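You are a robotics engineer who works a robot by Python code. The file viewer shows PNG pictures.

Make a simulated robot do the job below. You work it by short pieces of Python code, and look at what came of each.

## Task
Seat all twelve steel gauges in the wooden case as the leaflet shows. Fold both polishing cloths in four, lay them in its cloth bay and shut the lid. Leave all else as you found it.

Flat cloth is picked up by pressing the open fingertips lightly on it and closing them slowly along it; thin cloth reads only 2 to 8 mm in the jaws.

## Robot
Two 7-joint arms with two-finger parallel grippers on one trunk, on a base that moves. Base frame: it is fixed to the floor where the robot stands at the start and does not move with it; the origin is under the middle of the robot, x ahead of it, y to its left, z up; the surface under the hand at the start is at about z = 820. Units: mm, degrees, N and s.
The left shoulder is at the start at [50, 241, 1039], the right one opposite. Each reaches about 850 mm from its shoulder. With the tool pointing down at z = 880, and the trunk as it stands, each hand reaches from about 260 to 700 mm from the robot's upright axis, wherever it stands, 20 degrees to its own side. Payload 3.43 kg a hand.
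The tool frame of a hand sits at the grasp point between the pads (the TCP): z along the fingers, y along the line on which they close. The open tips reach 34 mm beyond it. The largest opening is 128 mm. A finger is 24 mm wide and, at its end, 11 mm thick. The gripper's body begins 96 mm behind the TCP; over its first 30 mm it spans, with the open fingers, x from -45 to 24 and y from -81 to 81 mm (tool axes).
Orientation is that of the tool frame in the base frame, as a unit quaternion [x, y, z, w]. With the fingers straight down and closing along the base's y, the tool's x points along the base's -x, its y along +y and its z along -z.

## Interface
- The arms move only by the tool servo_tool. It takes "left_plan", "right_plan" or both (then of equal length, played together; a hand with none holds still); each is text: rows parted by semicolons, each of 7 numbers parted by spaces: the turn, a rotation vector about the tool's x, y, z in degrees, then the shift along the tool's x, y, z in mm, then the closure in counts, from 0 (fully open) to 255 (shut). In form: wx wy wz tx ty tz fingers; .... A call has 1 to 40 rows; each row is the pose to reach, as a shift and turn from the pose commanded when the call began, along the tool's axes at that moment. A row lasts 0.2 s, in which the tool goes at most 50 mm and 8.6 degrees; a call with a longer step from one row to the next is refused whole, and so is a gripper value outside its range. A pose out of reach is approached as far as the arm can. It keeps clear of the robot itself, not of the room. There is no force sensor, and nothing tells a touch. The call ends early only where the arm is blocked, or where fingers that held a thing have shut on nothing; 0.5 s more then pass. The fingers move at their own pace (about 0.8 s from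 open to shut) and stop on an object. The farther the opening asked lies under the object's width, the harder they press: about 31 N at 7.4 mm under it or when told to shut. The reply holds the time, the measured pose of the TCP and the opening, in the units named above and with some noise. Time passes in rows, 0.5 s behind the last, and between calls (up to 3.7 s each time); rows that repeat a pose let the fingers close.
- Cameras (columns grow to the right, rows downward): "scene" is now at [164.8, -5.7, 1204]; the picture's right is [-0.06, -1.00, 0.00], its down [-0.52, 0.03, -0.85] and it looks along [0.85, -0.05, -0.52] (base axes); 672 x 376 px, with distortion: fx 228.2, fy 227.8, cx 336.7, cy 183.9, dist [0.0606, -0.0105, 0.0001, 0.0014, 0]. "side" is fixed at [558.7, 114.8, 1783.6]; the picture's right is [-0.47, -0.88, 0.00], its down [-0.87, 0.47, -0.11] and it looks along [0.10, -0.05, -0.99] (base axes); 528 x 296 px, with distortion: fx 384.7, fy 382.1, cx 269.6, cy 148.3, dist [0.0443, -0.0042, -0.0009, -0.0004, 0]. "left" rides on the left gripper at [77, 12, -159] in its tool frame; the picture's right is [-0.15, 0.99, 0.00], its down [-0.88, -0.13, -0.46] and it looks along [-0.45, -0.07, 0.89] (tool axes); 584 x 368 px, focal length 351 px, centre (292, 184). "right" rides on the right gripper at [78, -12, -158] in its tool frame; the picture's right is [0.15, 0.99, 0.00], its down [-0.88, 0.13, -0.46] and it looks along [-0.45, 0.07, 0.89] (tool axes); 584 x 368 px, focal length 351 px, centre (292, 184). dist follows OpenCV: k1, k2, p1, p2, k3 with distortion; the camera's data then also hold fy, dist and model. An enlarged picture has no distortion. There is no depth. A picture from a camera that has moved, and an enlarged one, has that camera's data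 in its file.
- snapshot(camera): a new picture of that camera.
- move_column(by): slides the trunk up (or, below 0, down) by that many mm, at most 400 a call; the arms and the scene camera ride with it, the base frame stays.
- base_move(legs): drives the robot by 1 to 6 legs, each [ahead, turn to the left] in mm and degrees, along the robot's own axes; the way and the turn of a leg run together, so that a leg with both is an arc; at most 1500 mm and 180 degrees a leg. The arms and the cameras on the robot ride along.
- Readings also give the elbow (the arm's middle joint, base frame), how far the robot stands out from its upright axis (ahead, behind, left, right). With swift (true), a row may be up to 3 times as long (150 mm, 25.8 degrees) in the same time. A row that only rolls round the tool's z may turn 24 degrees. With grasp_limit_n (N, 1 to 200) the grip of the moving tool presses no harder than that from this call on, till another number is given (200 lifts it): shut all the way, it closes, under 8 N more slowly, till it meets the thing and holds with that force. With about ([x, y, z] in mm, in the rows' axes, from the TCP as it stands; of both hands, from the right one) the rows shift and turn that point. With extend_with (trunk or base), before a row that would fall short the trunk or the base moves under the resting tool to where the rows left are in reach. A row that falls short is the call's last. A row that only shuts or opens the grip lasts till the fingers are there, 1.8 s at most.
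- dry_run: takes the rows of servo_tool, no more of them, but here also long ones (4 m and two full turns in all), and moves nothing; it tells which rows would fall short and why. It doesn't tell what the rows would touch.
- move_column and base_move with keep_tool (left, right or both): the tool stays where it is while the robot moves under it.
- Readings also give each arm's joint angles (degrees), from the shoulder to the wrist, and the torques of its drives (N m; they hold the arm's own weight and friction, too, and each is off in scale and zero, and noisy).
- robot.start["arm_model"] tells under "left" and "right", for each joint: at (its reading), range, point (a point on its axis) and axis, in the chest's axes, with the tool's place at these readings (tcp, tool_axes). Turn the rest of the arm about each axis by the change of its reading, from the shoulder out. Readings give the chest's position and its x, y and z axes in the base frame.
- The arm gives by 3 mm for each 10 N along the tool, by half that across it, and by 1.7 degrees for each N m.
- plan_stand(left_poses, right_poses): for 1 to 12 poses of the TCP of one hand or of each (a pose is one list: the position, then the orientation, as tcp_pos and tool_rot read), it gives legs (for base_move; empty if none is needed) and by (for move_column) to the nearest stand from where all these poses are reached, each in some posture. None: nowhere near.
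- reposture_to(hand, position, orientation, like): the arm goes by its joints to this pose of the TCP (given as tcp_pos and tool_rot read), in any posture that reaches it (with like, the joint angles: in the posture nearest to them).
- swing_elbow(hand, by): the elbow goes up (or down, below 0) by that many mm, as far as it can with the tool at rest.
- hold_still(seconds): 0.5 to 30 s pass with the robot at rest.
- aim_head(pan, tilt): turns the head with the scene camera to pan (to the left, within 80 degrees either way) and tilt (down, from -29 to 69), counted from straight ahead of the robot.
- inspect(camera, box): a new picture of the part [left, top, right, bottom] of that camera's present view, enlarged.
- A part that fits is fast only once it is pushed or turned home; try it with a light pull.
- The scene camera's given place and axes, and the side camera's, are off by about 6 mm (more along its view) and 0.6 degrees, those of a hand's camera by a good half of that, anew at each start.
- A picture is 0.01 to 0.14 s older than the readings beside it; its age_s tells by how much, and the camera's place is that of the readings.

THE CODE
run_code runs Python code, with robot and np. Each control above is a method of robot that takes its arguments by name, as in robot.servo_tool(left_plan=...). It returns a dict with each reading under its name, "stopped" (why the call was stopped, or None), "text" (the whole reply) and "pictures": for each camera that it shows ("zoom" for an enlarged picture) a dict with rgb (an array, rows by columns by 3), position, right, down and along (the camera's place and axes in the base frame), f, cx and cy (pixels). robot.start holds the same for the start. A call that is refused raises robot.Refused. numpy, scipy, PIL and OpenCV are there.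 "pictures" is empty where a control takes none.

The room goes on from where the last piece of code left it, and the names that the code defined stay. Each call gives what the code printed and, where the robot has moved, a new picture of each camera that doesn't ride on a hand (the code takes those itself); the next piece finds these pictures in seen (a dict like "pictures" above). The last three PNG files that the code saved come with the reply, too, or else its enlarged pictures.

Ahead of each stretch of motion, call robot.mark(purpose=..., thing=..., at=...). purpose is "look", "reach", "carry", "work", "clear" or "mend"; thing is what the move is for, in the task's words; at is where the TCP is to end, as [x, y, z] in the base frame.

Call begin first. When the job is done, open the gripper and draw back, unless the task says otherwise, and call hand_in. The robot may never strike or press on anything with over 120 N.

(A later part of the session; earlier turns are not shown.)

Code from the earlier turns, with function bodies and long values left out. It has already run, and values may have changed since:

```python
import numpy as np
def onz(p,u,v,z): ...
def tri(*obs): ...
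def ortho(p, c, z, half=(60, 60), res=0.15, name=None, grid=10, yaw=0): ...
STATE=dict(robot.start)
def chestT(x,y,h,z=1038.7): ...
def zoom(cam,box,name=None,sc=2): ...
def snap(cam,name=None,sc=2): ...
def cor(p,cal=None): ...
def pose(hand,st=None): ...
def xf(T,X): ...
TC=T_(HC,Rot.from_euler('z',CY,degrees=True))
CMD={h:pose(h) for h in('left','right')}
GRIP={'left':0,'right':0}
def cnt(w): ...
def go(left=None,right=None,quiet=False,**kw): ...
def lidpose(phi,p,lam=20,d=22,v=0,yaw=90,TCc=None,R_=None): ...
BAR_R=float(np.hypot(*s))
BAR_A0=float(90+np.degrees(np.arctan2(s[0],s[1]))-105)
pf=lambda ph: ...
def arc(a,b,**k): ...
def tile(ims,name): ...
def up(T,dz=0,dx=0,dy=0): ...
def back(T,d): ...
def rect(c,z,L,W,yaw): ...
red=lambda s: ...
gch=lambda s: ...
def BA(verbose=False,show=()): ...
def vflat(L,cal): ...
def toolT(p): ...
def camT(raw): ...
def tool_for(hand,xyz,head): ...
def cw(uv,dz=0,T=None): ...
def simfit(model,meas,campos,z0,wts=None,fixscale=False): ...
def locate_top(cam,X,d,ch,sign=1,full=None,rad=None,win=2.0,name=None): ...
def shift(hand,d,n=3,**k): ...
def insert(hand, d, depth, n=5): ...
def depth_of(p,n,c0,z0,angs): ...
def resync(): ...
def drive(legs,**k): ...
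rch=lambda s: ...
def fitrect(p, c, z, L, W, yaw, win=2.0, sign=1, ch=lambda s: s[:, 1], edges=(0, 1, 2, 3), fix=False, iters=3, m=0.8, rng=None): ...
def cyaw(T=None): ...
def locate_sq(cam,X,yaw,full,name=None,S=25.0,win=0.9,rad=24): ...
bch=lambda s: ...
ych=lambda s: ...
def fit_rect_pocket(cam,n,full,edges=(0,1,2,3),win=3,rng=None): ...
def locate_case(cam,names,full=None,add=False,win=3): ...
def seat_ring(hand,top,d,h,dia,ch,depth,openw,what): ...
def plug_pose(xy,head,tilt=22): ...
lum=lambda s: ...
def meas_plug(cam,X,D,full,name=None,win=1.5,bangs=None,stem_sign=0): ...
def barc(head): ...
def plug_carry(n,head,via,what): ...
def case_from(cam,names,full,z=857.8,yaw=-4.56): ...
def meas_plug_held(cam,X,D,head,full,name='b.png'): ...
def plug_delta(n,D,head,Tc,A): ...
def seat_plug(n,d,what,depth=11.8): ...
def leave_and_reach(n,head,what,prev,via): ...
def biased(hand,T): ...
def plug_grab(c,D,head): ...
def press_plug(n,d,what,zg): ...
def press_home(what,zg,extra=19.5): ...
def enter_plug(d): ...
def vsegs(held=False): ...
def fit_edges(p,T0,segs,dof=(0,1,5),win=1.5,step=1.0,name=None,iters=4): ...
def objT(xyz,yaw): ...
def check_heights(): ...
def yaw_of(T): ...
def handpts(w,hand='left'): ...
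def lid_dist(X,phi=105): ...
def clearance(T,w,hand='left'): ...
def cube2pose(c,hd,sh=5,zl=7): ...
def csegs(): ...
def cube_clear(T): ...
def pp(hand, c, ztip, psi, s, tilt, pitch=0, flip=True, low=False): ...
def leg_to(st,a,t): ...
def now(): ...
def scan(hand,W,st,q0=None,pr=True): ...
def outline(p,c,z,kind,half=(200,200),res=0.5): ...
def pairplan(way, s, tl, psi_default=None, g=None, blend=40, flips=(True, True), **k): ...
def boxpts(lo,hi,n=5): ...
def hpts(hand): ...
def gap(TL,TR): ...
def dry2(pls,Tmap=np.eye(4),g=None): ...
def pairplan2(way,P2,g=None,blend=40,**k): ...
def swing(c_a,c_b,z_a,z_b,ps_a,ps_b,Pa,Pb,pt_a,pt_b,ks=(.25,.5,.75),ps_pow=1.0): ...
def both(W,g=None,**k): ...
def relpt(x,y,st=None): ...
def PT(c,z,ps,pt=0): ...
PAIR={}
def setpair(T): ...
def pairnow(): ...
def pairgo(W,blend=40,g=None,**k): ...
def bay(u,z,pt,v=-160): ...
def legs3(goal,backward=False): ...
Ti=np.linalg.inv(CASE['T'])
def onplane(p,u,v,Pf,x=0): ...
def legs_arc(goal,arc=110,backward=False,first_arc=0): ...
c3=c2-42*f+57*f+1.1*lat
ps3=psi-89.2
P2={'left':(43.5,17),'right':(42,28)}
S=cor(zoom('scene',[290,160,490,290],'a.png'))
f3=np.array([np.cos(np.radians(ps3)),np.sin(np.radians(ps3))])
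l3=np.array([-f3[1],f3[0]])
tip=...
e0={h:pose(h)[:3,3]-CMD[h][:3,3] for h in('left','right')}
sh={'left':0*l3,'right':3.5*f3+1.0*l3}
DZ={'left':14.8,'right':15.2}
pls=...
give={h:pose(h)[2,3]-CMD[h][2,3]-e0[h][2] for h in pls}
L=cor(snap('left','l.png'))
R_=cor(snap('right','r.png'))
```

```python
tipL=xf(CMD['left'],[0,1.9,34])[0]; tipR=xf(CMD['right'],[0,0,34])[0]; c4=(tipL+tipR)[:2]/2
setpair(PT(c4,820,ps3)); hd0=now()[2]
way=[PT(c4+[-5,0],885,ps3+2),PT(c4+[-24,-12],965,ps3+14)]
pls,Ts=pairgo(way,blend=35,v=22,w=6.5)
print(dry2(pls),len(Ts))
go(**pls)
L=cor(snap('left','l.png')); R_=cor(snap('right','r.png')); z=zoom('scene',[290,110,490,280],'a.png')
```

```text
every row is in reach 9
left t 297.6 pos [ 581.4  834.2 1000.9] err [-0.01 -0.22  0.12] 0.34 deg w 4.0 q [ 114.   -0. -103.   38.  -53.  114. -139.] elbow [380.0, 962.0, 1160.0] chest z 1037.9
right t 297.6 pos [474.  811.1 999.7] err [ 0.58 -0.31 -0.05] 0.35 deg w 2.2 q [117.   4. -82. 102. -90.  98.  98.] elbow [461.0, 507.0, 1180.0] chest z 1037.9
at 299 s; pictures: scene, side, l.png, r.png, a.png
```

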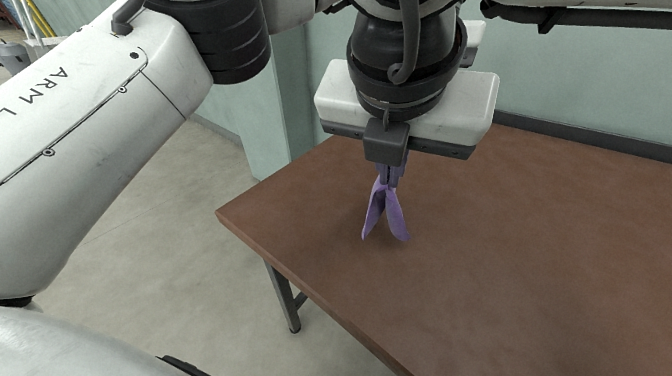

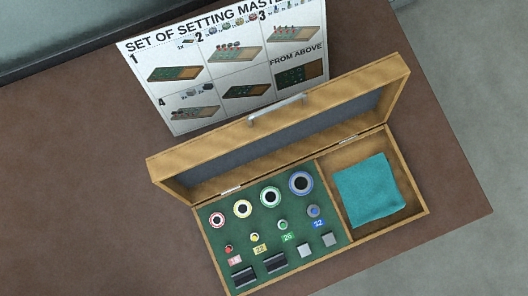

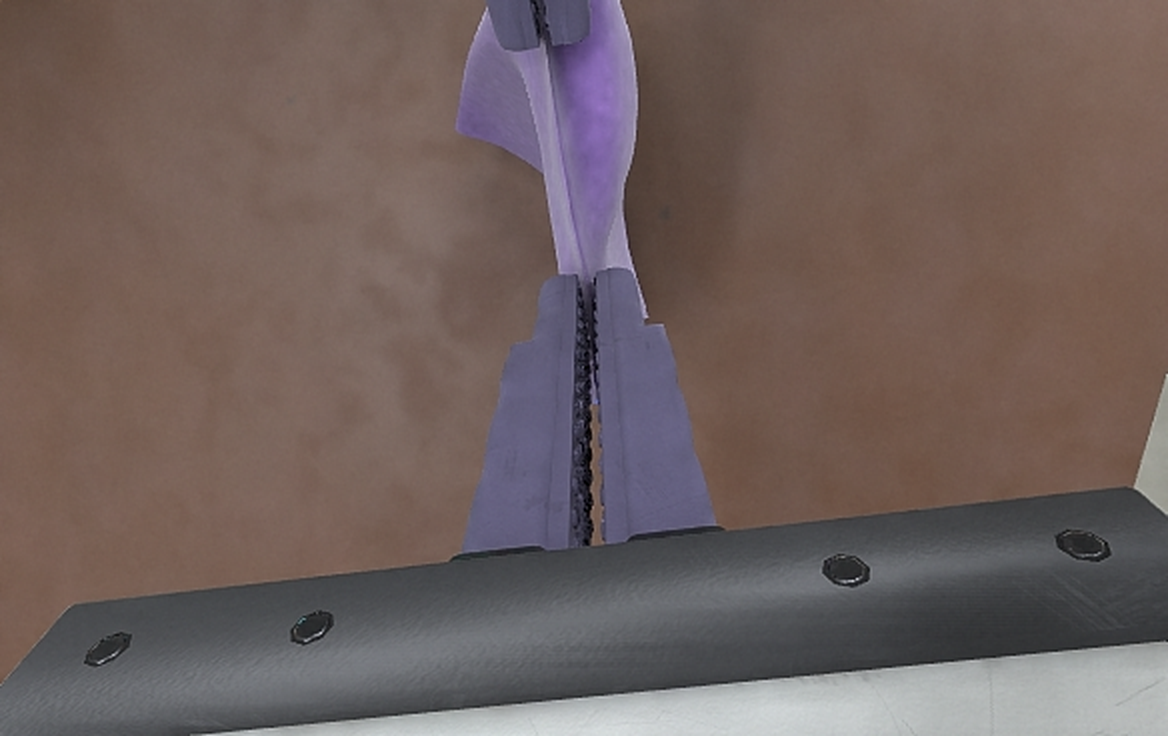

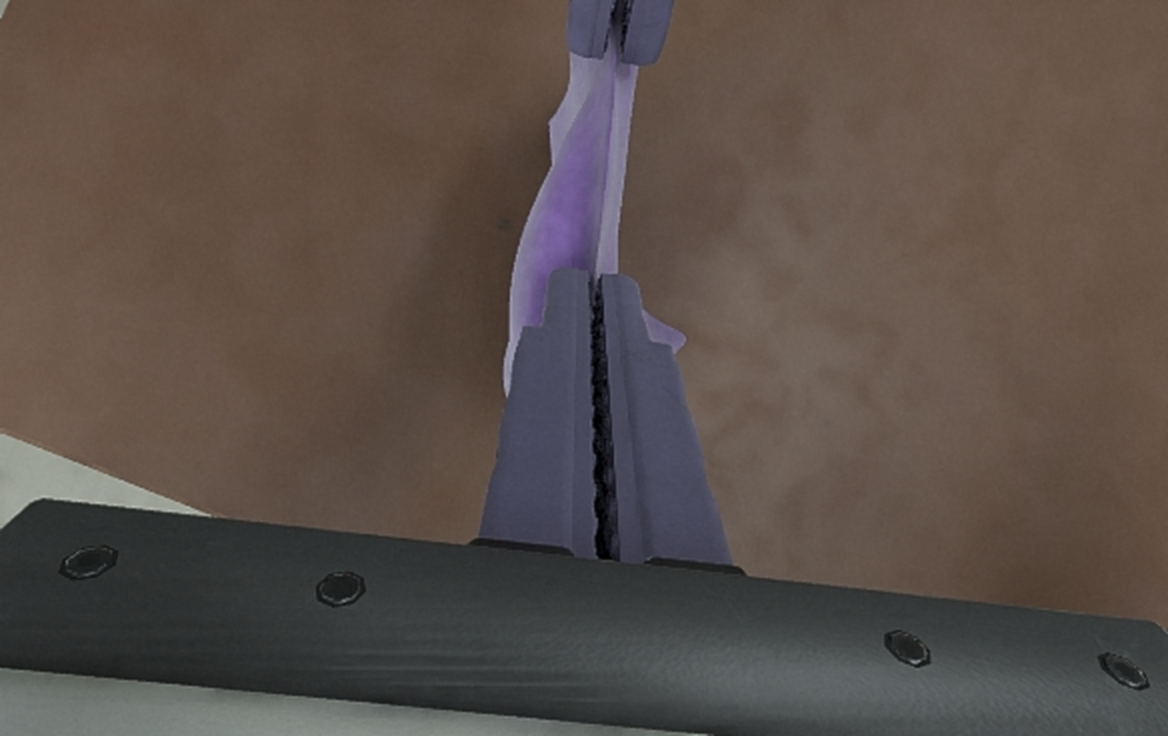

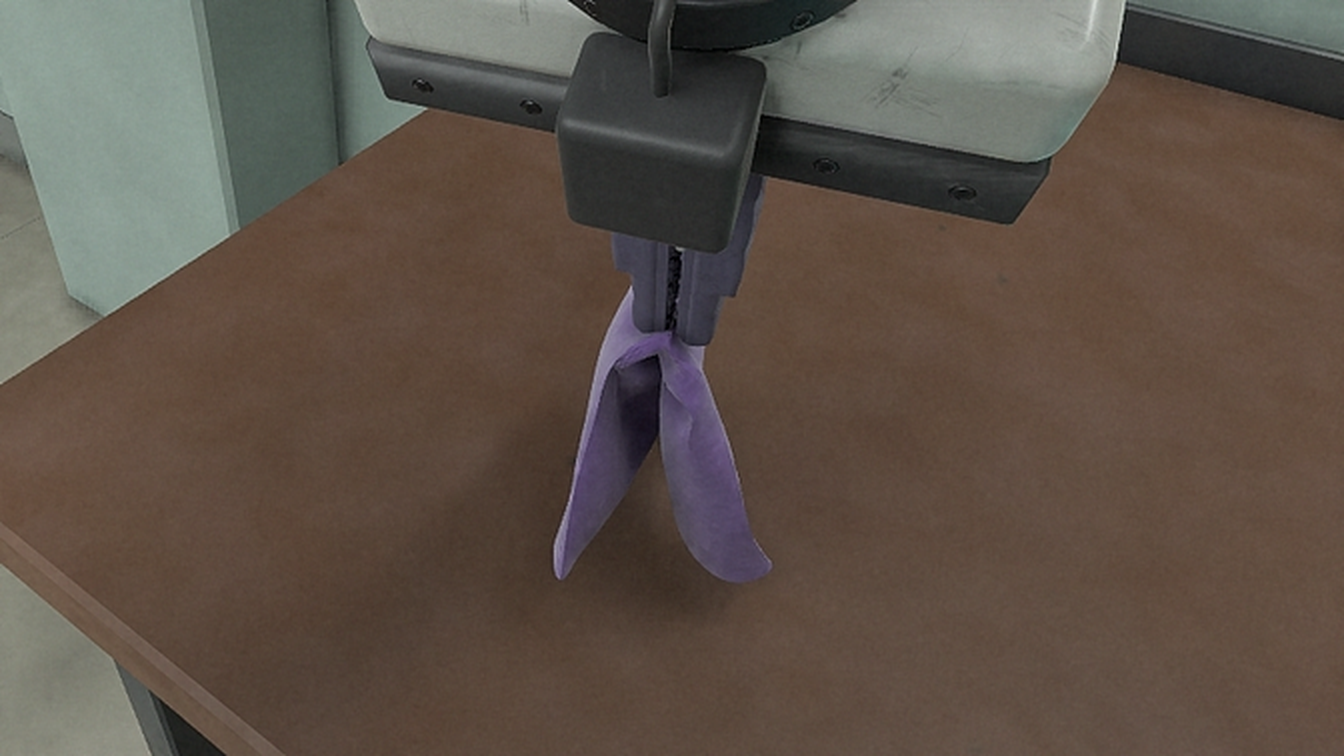

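```python
print(TC, BAR_R, BAR_A0)
wayb=[bay(-18,985,22),bay(-75,938,22),bay(-192,845,27)]
lidW=[lidpose(105,60,d=70)]+[lidpose(ph,pf(ph),d=21) for ph in(105,90,70,50,30,15,0)]
for st in[(15,120,-20),(10,80,-14),(10,60,-10)]:
    Tm=chestT(*now())@np.linalg.inv(chestT(*st)); print(st)
    pls={h:([T@PAIR[h] for T in wayb],[255]*3) for h in PAIR}
    for h in pls: scan(h,[pls[h][0][0],pls[h][0][-1]],st,q0={'left':[128,14,-114,74,-57,69,-21],'right':[98,22,-67,56,-75,94,-70]}[h])
    print(' lid'); scan('left',lidW,st,q0=[140,5,-120,120,-85,45,35])
for T in wayb: print([clearance(T@PAIR[h],4,h) for h in PAIR])
```

```text
[[  1.     0.08   0.   590.64]
 [ -0.08   1.    -0.    38.29]
 [ -0.     0.     1.   859.44]
 [  0.     0.     0.     1.  ]] 275.5202795763515 5.152539172402129
(15, 120, -20)
  left [ 122.   16. -102.   79.  -76.   72.  -14.] e 0.0 el [ 410.  302. 1198.] wr rel [466.  52. 189.]
  left [ 117.   11. -104.  121. -104.   70.   37.] e 0.0 el [ 417.  272. 1176.] wr rel [278.  -0.  39.]
  right [100.  30. -73.  67. -72.  83. -70.] e 0.0 el [ 188. -348. 1092.] wr rel [ 552. -226.  172.]
  right [ 81.  67. -75. 125. -84.  60. -56.] e 0.0 el [  16. -432. 1022.] wr rel [ 365. -277.   24.]
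 lid
  left [130.  25. -98.  58. -72.  82. -45.] e 0.0 el [ 392.  358. 1224.] wr rel [494. 208. 328.]
  left [123.  24. -93.  58. -79.  80. -44.] e 0.0 el [ 411.  346. 1197.] wr rel [521. 198. 289.]
  left [127.  28. -90.  70. -76.  86. -34.] e 0.0 el [ 401.  372. 1209.] wr rel [466. 183. 311.]
  left [131.  33. -88.  87. -70.  89. -19.] e 0.0 el [ 389.  403. 1216.] wr rel [391. 162. 312.]
  left [131.  37. -85. 105. -65.  88.  -4.] e 0.0 el [ 386.  425. 1210.] wr rel [326. 144. 278.]
  left [127.  40. -83. 121. -65.  82.  10.] e 0.0 el [ 395.  433. 1191.] wr rel [279. 131. 215.]
  left [120.  40. -84. 132. -70.  77.  19.] e 0.0 el [ 409.  430. 1166.] wr rel [261. 126. 154.]
  left [111.  40. -89. 138. -81.  72.  25.] e 0.0 el [ 427.  424. 1128.] wr rel [261. 126.  86.]
(10, 80, -14)
  left [ 122.   15. -101.   79.  -75.   71.  -19.] e 0.0 el [ 385.  296. 1196.] wr rel [464.  43. 189.]
  left [ 117.   13. -104.  124. -105.   68.   32.] e 0.0 el [ 396.  284. 1174.] wr rel [272.  11.  39.]
  right [100.  37. -73.  78. -74.  81. -61.] e 0.0 el [ 206. -394. 1088.] wr rel [ 520. -242.  172.]
  right [ 82.  71. -75. 133. -90.  59. -44.] e 0.0 el [  49. -473. 1026.] wr rel [ 329. -274.   24.]
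 lid
  left [129.  21. -97.  52. -69.  82. -52.] e 0.0 el [ 365.  334. 1222.] wr rel [508. 195. 328.]
  left [122.  20. -92.  52. -76.  80. -51.] e 0.0 el [ 384.  322. 1196.] wr rel [534. 182. 289.]
  left [126.  25. -89.  66. -74.  85. -40.] e 0.0 el [ 372.  355. 1208.] wr rel [477. 173. 311.]
  left [130.  32. -87.  85. -69.  88. -25.] e 0.0 el [ 356.  394. 1214.] wr rel [401. 161. 312.]
  left [130.  38. -84. 104. -64.  87. -11.] e 0.0 el [ 350.  423. 1205.] wr rel [334. 149. 278.]
  left [125.  41. -82. 121. -64.  82.   2.] e 0.0 el [ 355.  438. 1184.] wr rel [287. 142. 215.]
  left [119.  43. -83. 132. -69.  77.  10.] e 0.0 el [ 368.  441. 1158.] wr rel [268. 138. 154.]
  left [109.  43. -88. 138. -79.  72.  15.] e 0.0 el [ 384.  439. 1119.] wr rel [268. 138.  86.]
(10, 60, -10)
  left [ 121.   13. -100.   78.  -74.   71.  -22.] e 0.0 el [ 370.  290. 1195.] wr rel [463.  30. 189.]
  left [ 117.   13. -103.  124. -105.   66.   29.] e 0.0 el [ 381.  290. 1173.] wr rel [269.  11.  39.]
  right [100.  42. -72.  84. -76.  81. -56.] e 0.0 el [ 220. -417. 1085.] wr rel [ 498. -258.  172.]
  right [ 82.  74. -75. 137. -93.  59. -38.] e 0.0 el [  69. -492. 1029.] wr rel [ 306. -276.   24.]
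 lid
  left [128.  17. -96.  48. -68.  82. -56.] e 0.0 el [ 351.  318. 1221.] wr rel [517. 179. 328.]
  left [121.  16. -92.  47. -74.  79. -55.] e 0.0 el [ 369.  306. 1195.] wr rel [542. 164. 289.]
  left [125.  22. -89.  63. -73.  85. -44.] e 0.0 el [ 355.  344. 1208.] wr rel [485. 159. 311.]
  left [129.  30. -87.  83. -68.  88. -29.] e 0.0 el [ 338.  387. 1214.] wr rel [408. 152. 312.]
  left [129.  37. -84. 102. -63.  86. -15.] e 0.0 el [ 329.  420. 1204.] wr rel [341. 145. 278.]
  left [125.  41. -82. 120. -63.  81.  -2.] e 0.0 el [ 332.  440. 1182.] wr rel [292. 141. 215.]
  left [118.  43. -83. 131. -68.  76.   5.] e 0.0 el [ 343.  445. 1155.] wr rel [274. 139. 154.]
  left [109.  43. -88. 137. -78.  71.  10.] e 0.0 el [ 358.  445. 1117.] wr rel [273. 139.  86.]
[{'finger': 38.0, 'body': 71.8, 'cam': 157.3}, {'finger': 36.4, 'body': 67.1, 'cam': 154.8}]
[{'finger': 80.9, 'body': 114.0, 'cam': 196.0}, {'finger': 79.3, 'body': 108.1, 'cam': 193.6}]
[{'finger': 179.6, 'body': 214.6, 'cam': 298.6}, {'finger': 178.0, 'body': 206.6, 'cam': 296.1}]
at 299 s; pictures: none, as the robot has not moved
```

```python
robot.mark(purpose='carry',thing='folded purple polishing cloth to the cloth bay',at=[float(a) for a in (bay(-190,846,27,-155)@PAIR['right'])[:3,3]])
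way=[PT(relpt(425,30),1010,hd0-50,3),PT(relpt(410,0),1030,hd0-4.6,8)]
pls,Ts=pairgo(way,blend=35,v=26,w=6.5)
print(dry2(pls),len(Ts))
go(**pls)
z=zoom('scene',[345,110,555,260],'a.png'); L=cor(snap('left','l.png')); R_=cor(snap('right','r.png'))
print(legs3((25,120,-19)))
```

```text
every row is in reach 16
left t 302.7 pos [ 487.   809.3 1065.1] err [ 0.25 -0.36 -0.36] 0.30 deg w 3.6 q [ 143.   29. -112.   97.  -41.   75.  -36.] elbow [242.0, 1091.0, 1258.0] chest z 1037.8
right t 302.7 pos [ 500.9  700.4 1064.6] err [ 0.13  0.26 -0.06] 0.22 deg w 2.2 q [102.  36. -58. 106. -72.  94.  -8.] elbow [472.0, 340.0, 1101.0] chest z 1037.8
[[0, -108.1], [564.4, 0], [0, 78.1]]
at 303 s; pictures: scene, side, a.png, l.png, r.png
```

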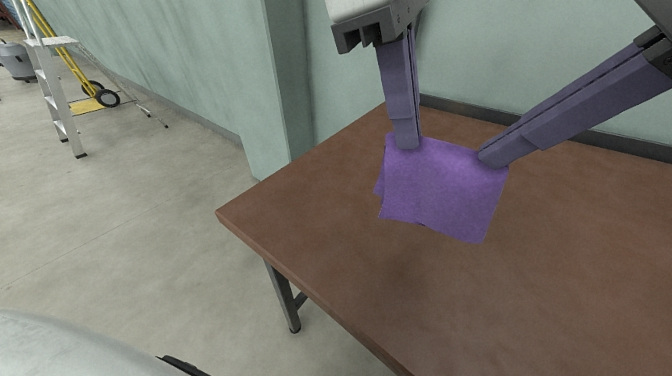

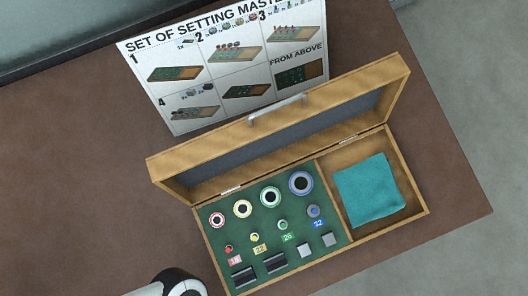

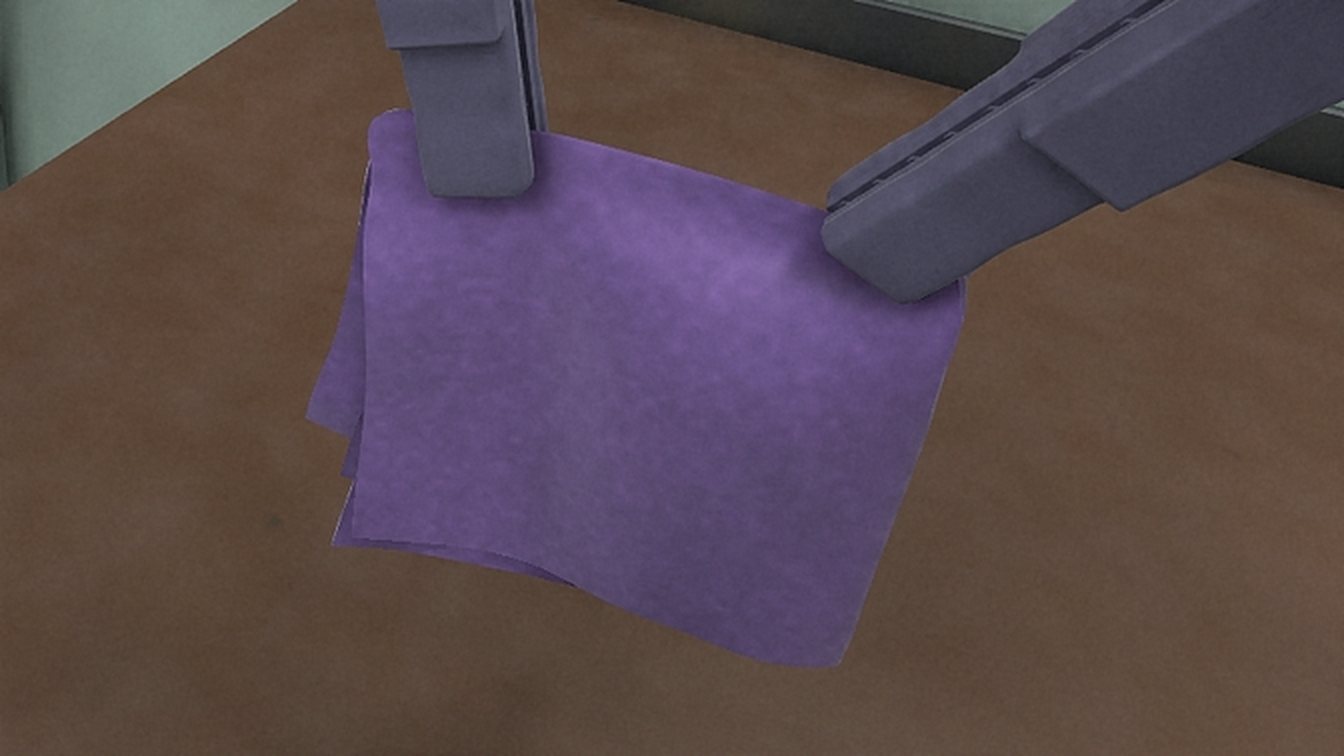

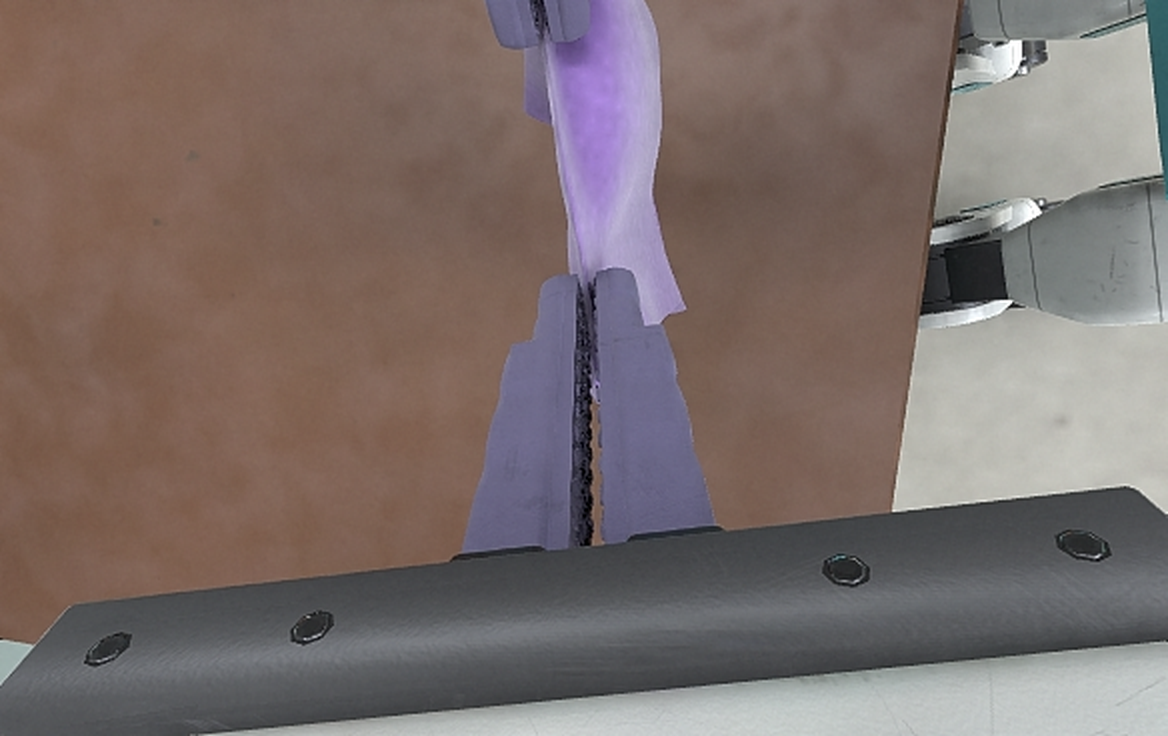

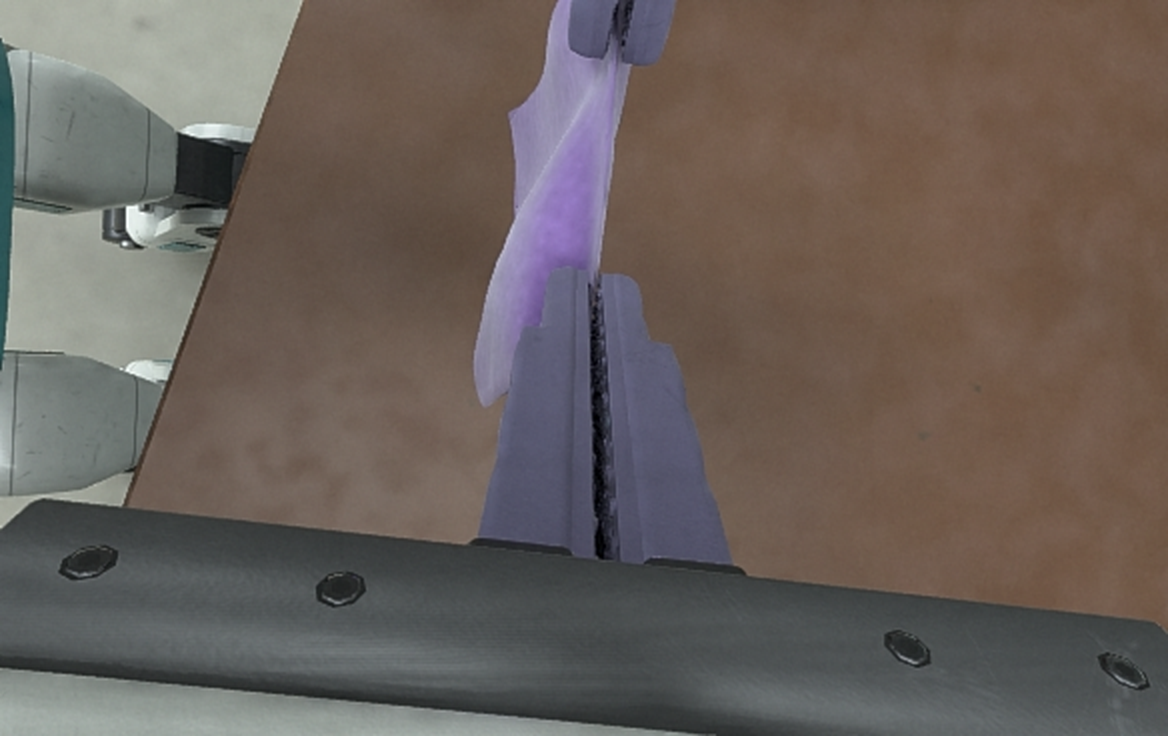

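```python
drive(legs3((25,120,-19))); setpair(pairnow())
print(STATE['left_grip_width'],STATE['right_grip_width'])
L=cor(snap('left')); R_=cor(snap('right','r.png')); z=cor(zoom('scene',[345,110,555,290],'a.png'))
```

```text
stopped None t 313.8 base [10.4, 111.7, -24.3] chest [10.0, 113.9, 1037.8] L [404.7, -9.3, 1065.1] R [352.1, -106.2, 1064.9]
3.6 2.2
at 314 s; pictures: scene, side, r.png, a.png
```

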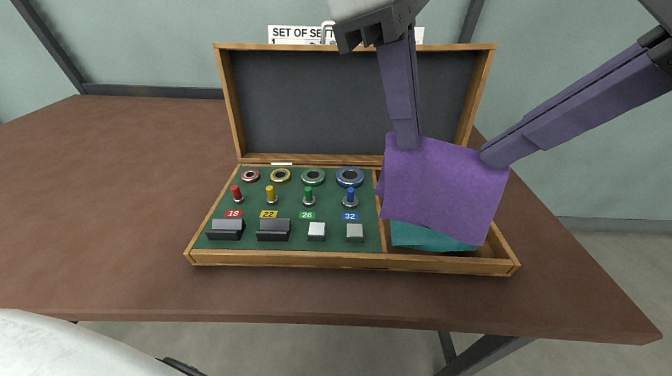

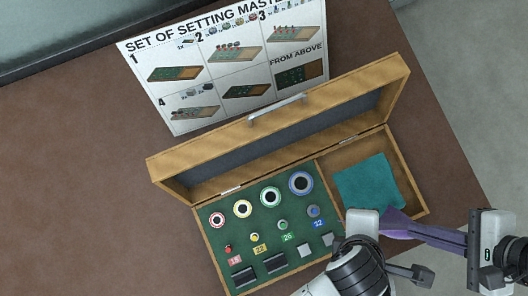

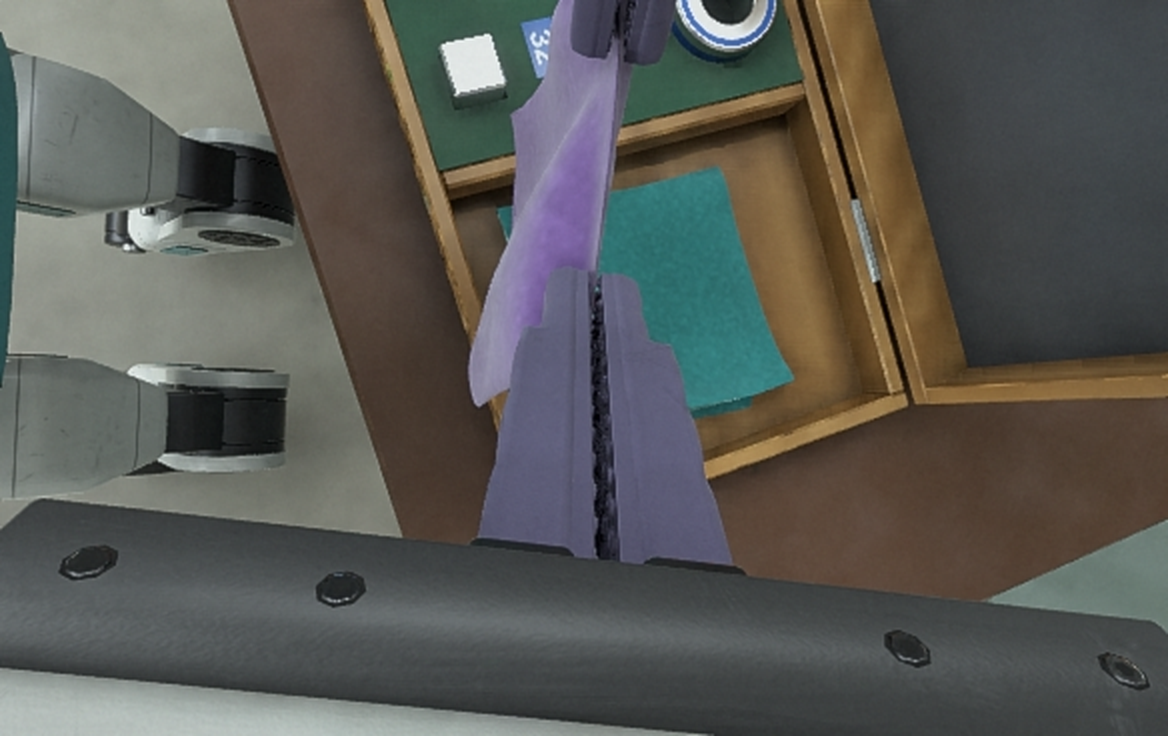

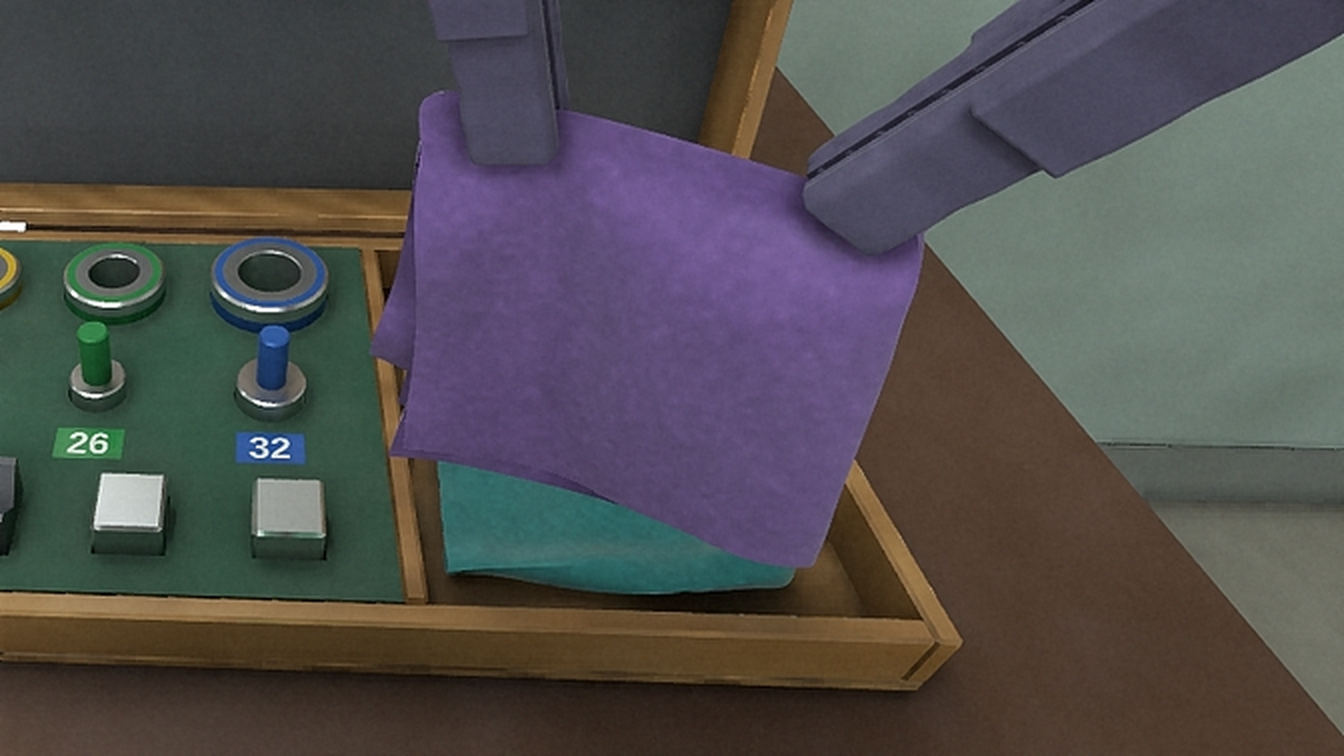

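```python
vb=-155
wayb=[bay(-45,1020,15,vb),bay(-27,978,19,vb)]
pls,Ts=pairgo(wayb,blend=45,v=26,w=6)
print(dry2(pls),len(Ts))
print(min(min(clearance(T,4,h).values()) for h in pls for T in pls[h][0]))
go(**pls)
L=cor(snap('left','l.png')); R_=cor(snap('right','r.png')); z=cor(zoom('scene',[335,130,535,280],'a.png'))
```

```text
every row is in reach 10
43.0
left t 316.5 pos [ 543.5  -60.7 1010.2] err [ 0.07  0.23 -0.53] 0.13 deg w 3.6 q [ 138.   18. -125.   86.  -56.   59.  -19.] elbow [379.0, 299.0, 1252.0] chest z 1037.5
right t 316.5 pos [ 536.3 -170.8 1010.9] err [ 0.39  0.12 -0.53] 0.32 deg w 2.2 q [ 95.  18. -62.  58. -81.  91. -71.] elbow [196.0, -321.0, 1073.0] chest z 1037.5
at 317 s; pictures: scene, side, l.png, r.png, a.png
```

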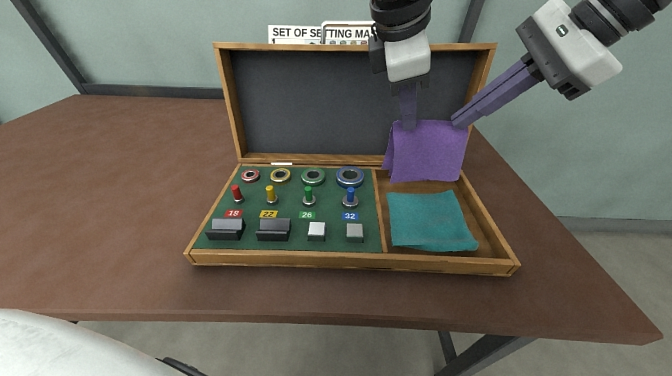

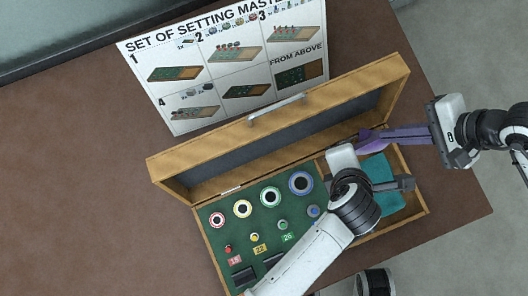

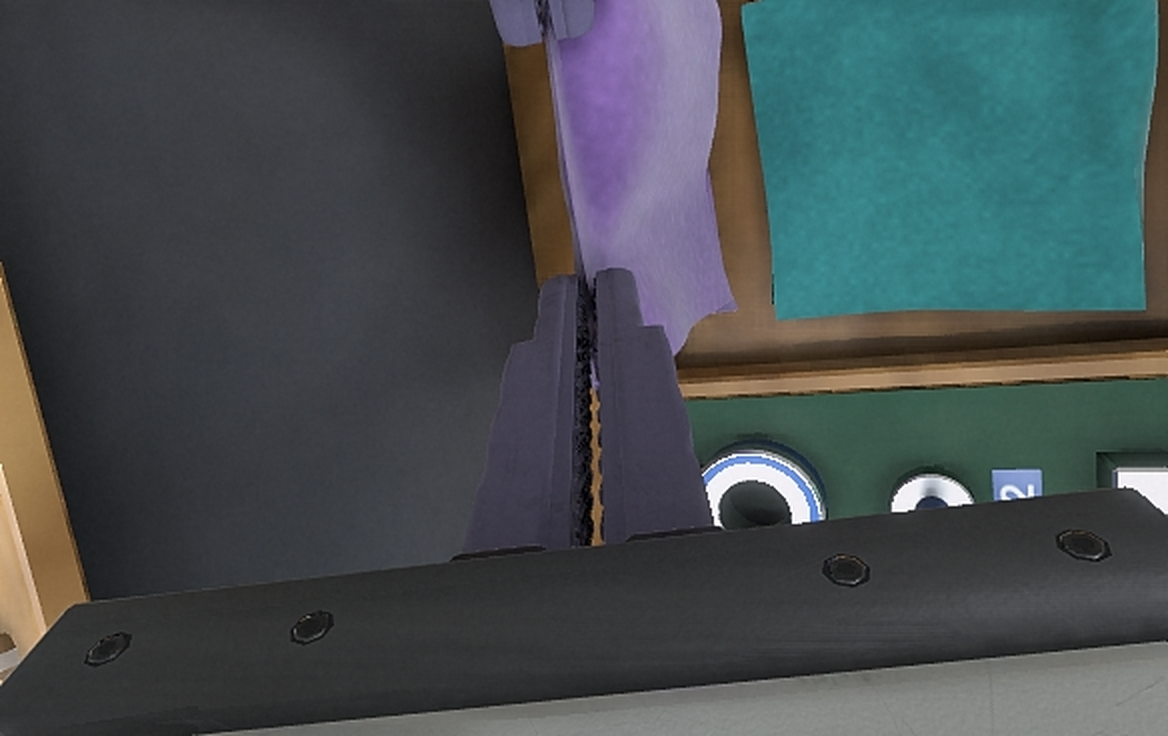

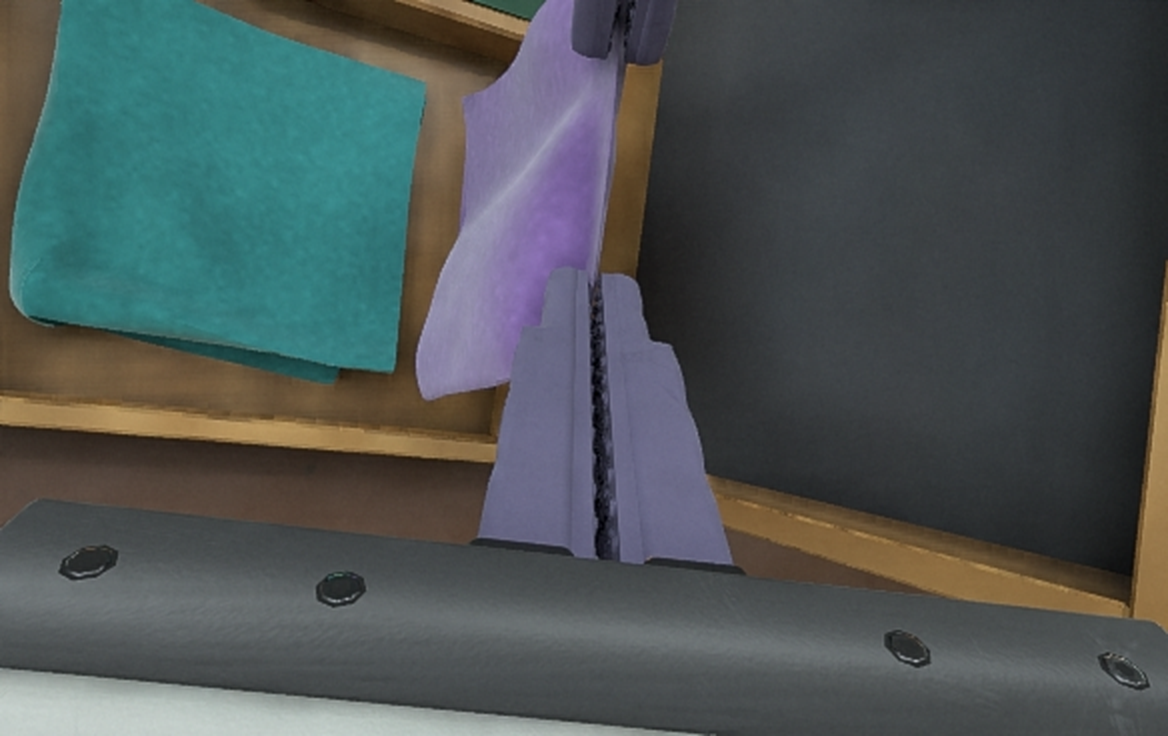

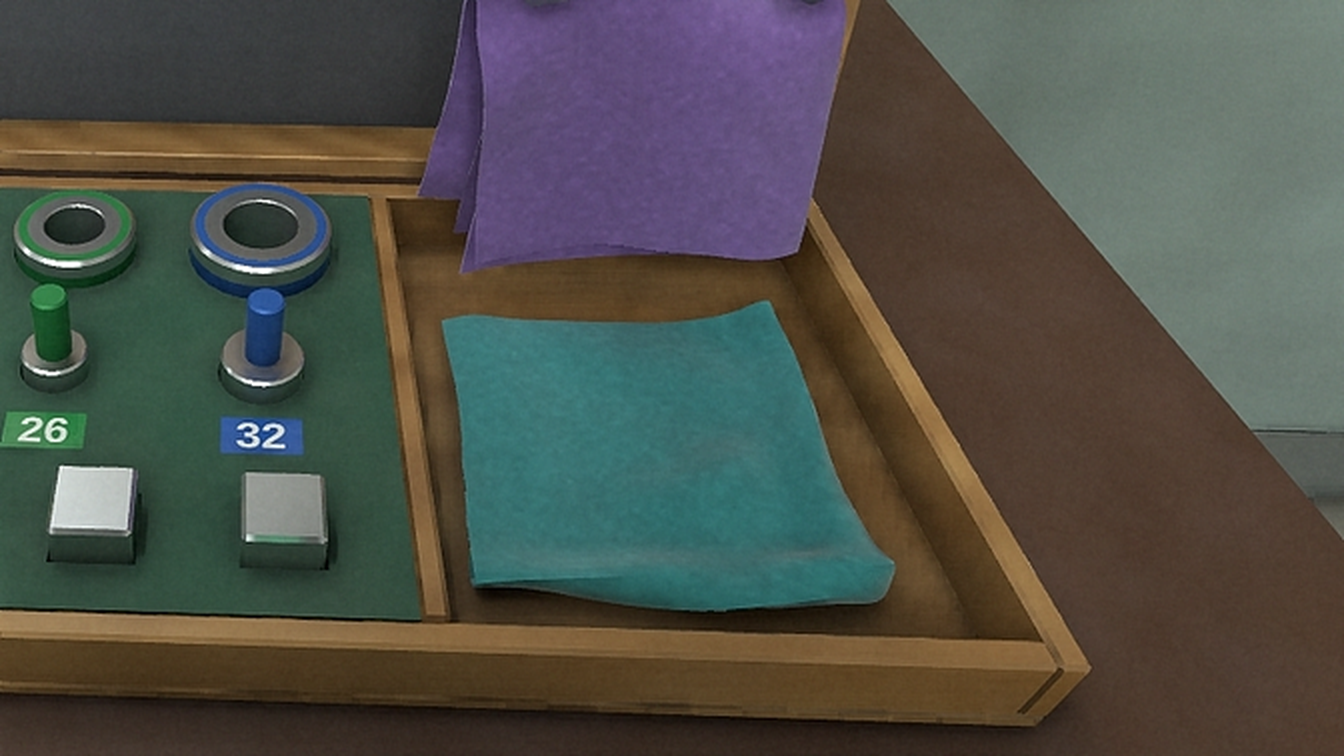

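```python
for n,obs in[('near-left',[(z,461,271),(L,736,310),(R_,464,97)]),('near-right',[(z,799,252),(R_,431,400)]),('teal far-left',[(z,443,320),(L,777,319),(R_,426,82)]),('teal far-right',[(z,768,301),(L,742,4),(R_,393,372)]),('teal near-right top',[(z,893,562),(R_,22,312)]),('teal near-left',[(z,474,584),(L,1145,309)])]:
    X,e=tri(*[(p,u/2,v/2) for p,u,v in obs]); print(n,np.round(xf(Ti,X)[0],1),'z %.1f'%X[2],e)
for zz in(845,850,855,860): print(zz,np.round(xf(Ti,onz(z,418/2,195/2,zz))[0],1))
```

```text
near-left [-47.6 -94.7 -11.2] z 846.8 [0.8, 0.7, 1.4]
near-right [ -47.4 -235.     4. ] z 862.0 [2.0, 2.0]
teal far-left [-63.6 -87.  -26. ] z 832.0 [0.8, 0.7, 1.4]
teal far-right [ -62.5 -224.2  -11.8] z 846.2 [0.3, 1.0, 0.9]
teal near-right top [-198.  -218.4   -6.3] z 851.7 [0.4, 0.4]
teal near-left [-203.7  -79.6  -18.4] z 839.6 [0.3, 0.3]
845 [  7.8 -82.6 -13. ]
850 [  1.3 -81.3  -8. ]
855 [ -5.2 -79.9  -3. ]
860 [-11.7 -78.6   2. ]
at 317 s; pictures: none, as the robot has not moved
```

```python
vb=-156
wayb=[bay(-31,958,20,vb),bay(-75,930,22,vb),bay(-138,890,25,vb),bay(-194,857,28,vb)]
pls,Ts=pairgo(wayb,blend=22,v=16,w=6)
print(dry2(pls),len(Ts)); print([np.round(xf(Ti,T[:3,3])[0]) for T in Ts])
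go(**pls)
L=cor(snap('left','l.png')); R_=cor(snap('right','r.png'))
z3=cor(zoom('side',[315,130,425,235]))
ortho(z3,cw((-120,-160))[:2],845,half=(125,110),res=0.3,name='c.png',grid=20,yaw=-4.56)
```

```text
every row is in reach 16
[array([ -28., -155.,  115.]), array([ -33., -156.,  102.]), array([ -44., -156.,   92.]), array([ -56., -156.,   84.]), array([ -69., -156.,   76.]), array([ -82., -156.,   68.]), array([ -95., -156.,   60.]), array([-107., -156.,   52.]), array([-120., -156.,   43.]), array([-133., -156.,   35.]), array([-146., -156.,   28.]), array([-158., -156.,   20.]), array([-171., -156.,   12.]), array([-184., -156.,    5.]), array([-191., -156.,    1.]), array([-194., -156.,   -1.])]
left t 320.5 pos [372.  -48.3 887.5] err [ 0.1  -0.05 -0.13] 0.19 deg w 3.6 q [ 147.    4. -126.  127.  -92.   42.   44.] elbow [321.0, 246.0, 1291.0] chest z 1037.6
right t 320.5 pos [ 363.5 -157.7  888.4] err [-0.76  0.54 -0.1 ] 0.21 deg w 2.2 q [ 70.  55. -59. 122. -89.  69. -54.] elbow [23.0, -425.0, 982.0] chest z 1037.6
at 320 s; pictures: scene, side, l.png, r.png, c.png
```

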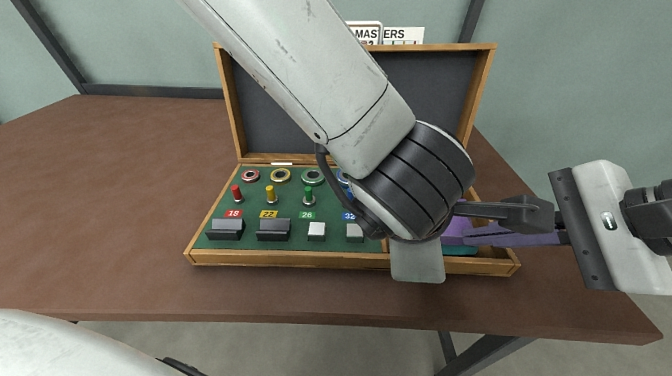

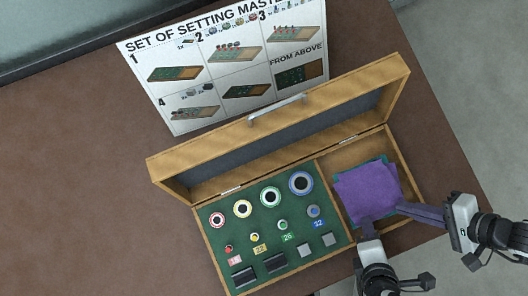

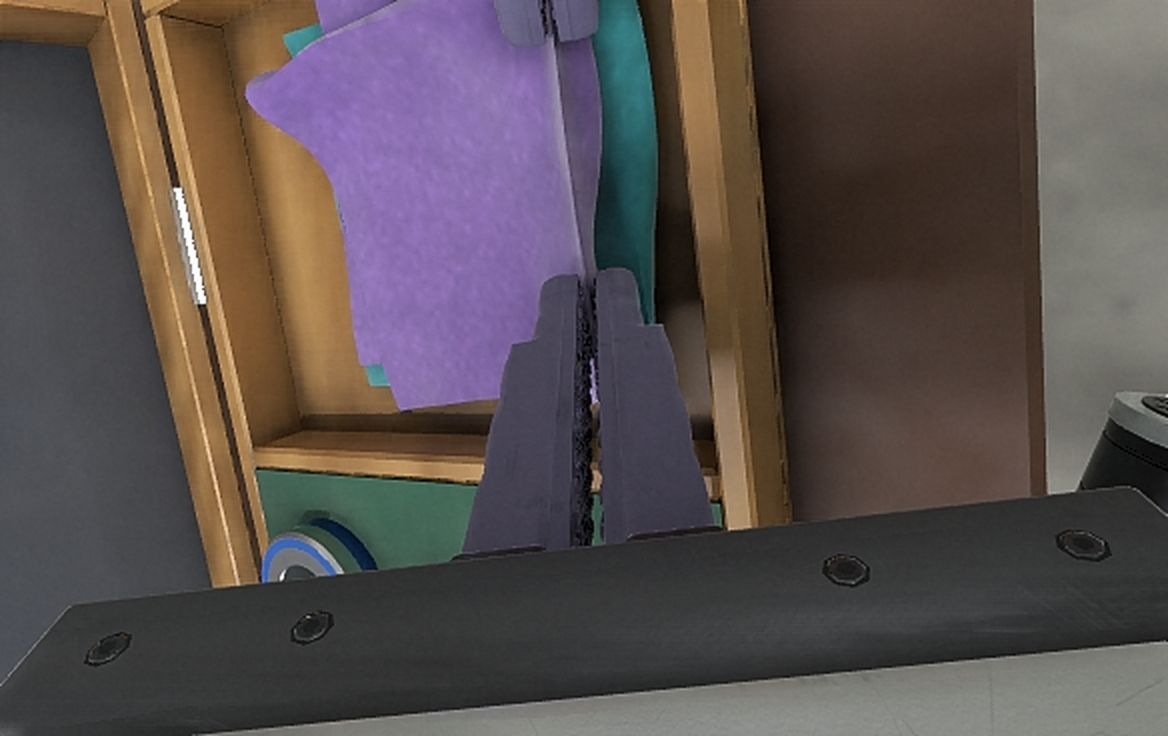

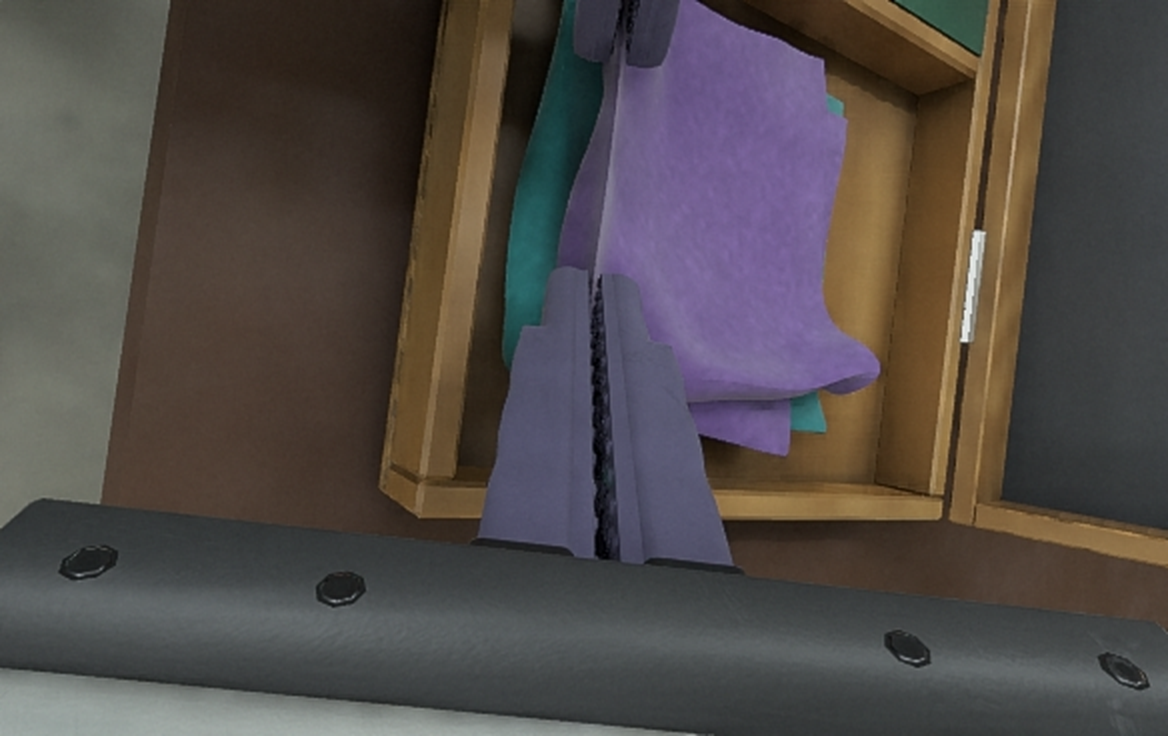

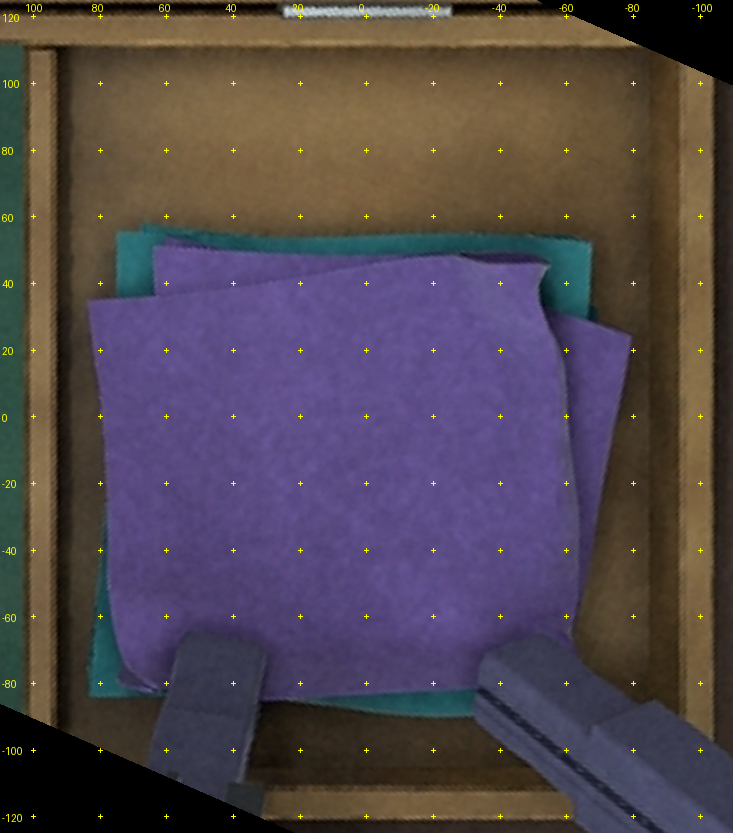

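```python
robot.mark(purpose='clear',thing='folded purple polishing cloth in the cloth bay',at=[float(a) for a in up(back(CMD['right'],32),20)[:3,3]])
go(**{h:([up(CMD[h],0.5),up(CMD[h],1.5),up(CMD[h],2),up(back(CMD[h],7),4),up(back(CMD[h],20),11),up(back(CMD[h],32),20)],[cnt(18)]*6) for h in('left','right')})
z1=cor(zoom('right',[210,0,490,250],'a.png'))
z2=cor(zoom('left',[110,0,390,230],'b.png'))
z3=cor(zoom('side',[315,130,425,235]))
ortho(z3,cw((-120,-160))[:2],845,half=(125,110),res=0.3,name='c.png',grid=20,yaw=-4.56)
```

```text
left t 322.6 pos [358.2 -37.5 934.8] err [-0.18 -0.    0.24] 0.14 deg w 18.4 q [ 150.   11. -119.  128.  -82.   49.   36.] elbow [321.0, 285.0, 1300.0] chest z 1038.3
right t 322.6 pos [ 349.9 -172.5  933.4] err [ 0.06 -0.34 -0.05] 0.21 deg w 18.0 q [ 74.  58. -55. 122. -82.  74. -54.] elbow [14.0, -429.0, 1001.0] chest z 1038.3
at 323 s; pictures: scene, side, a.png, b.png, c.png
```

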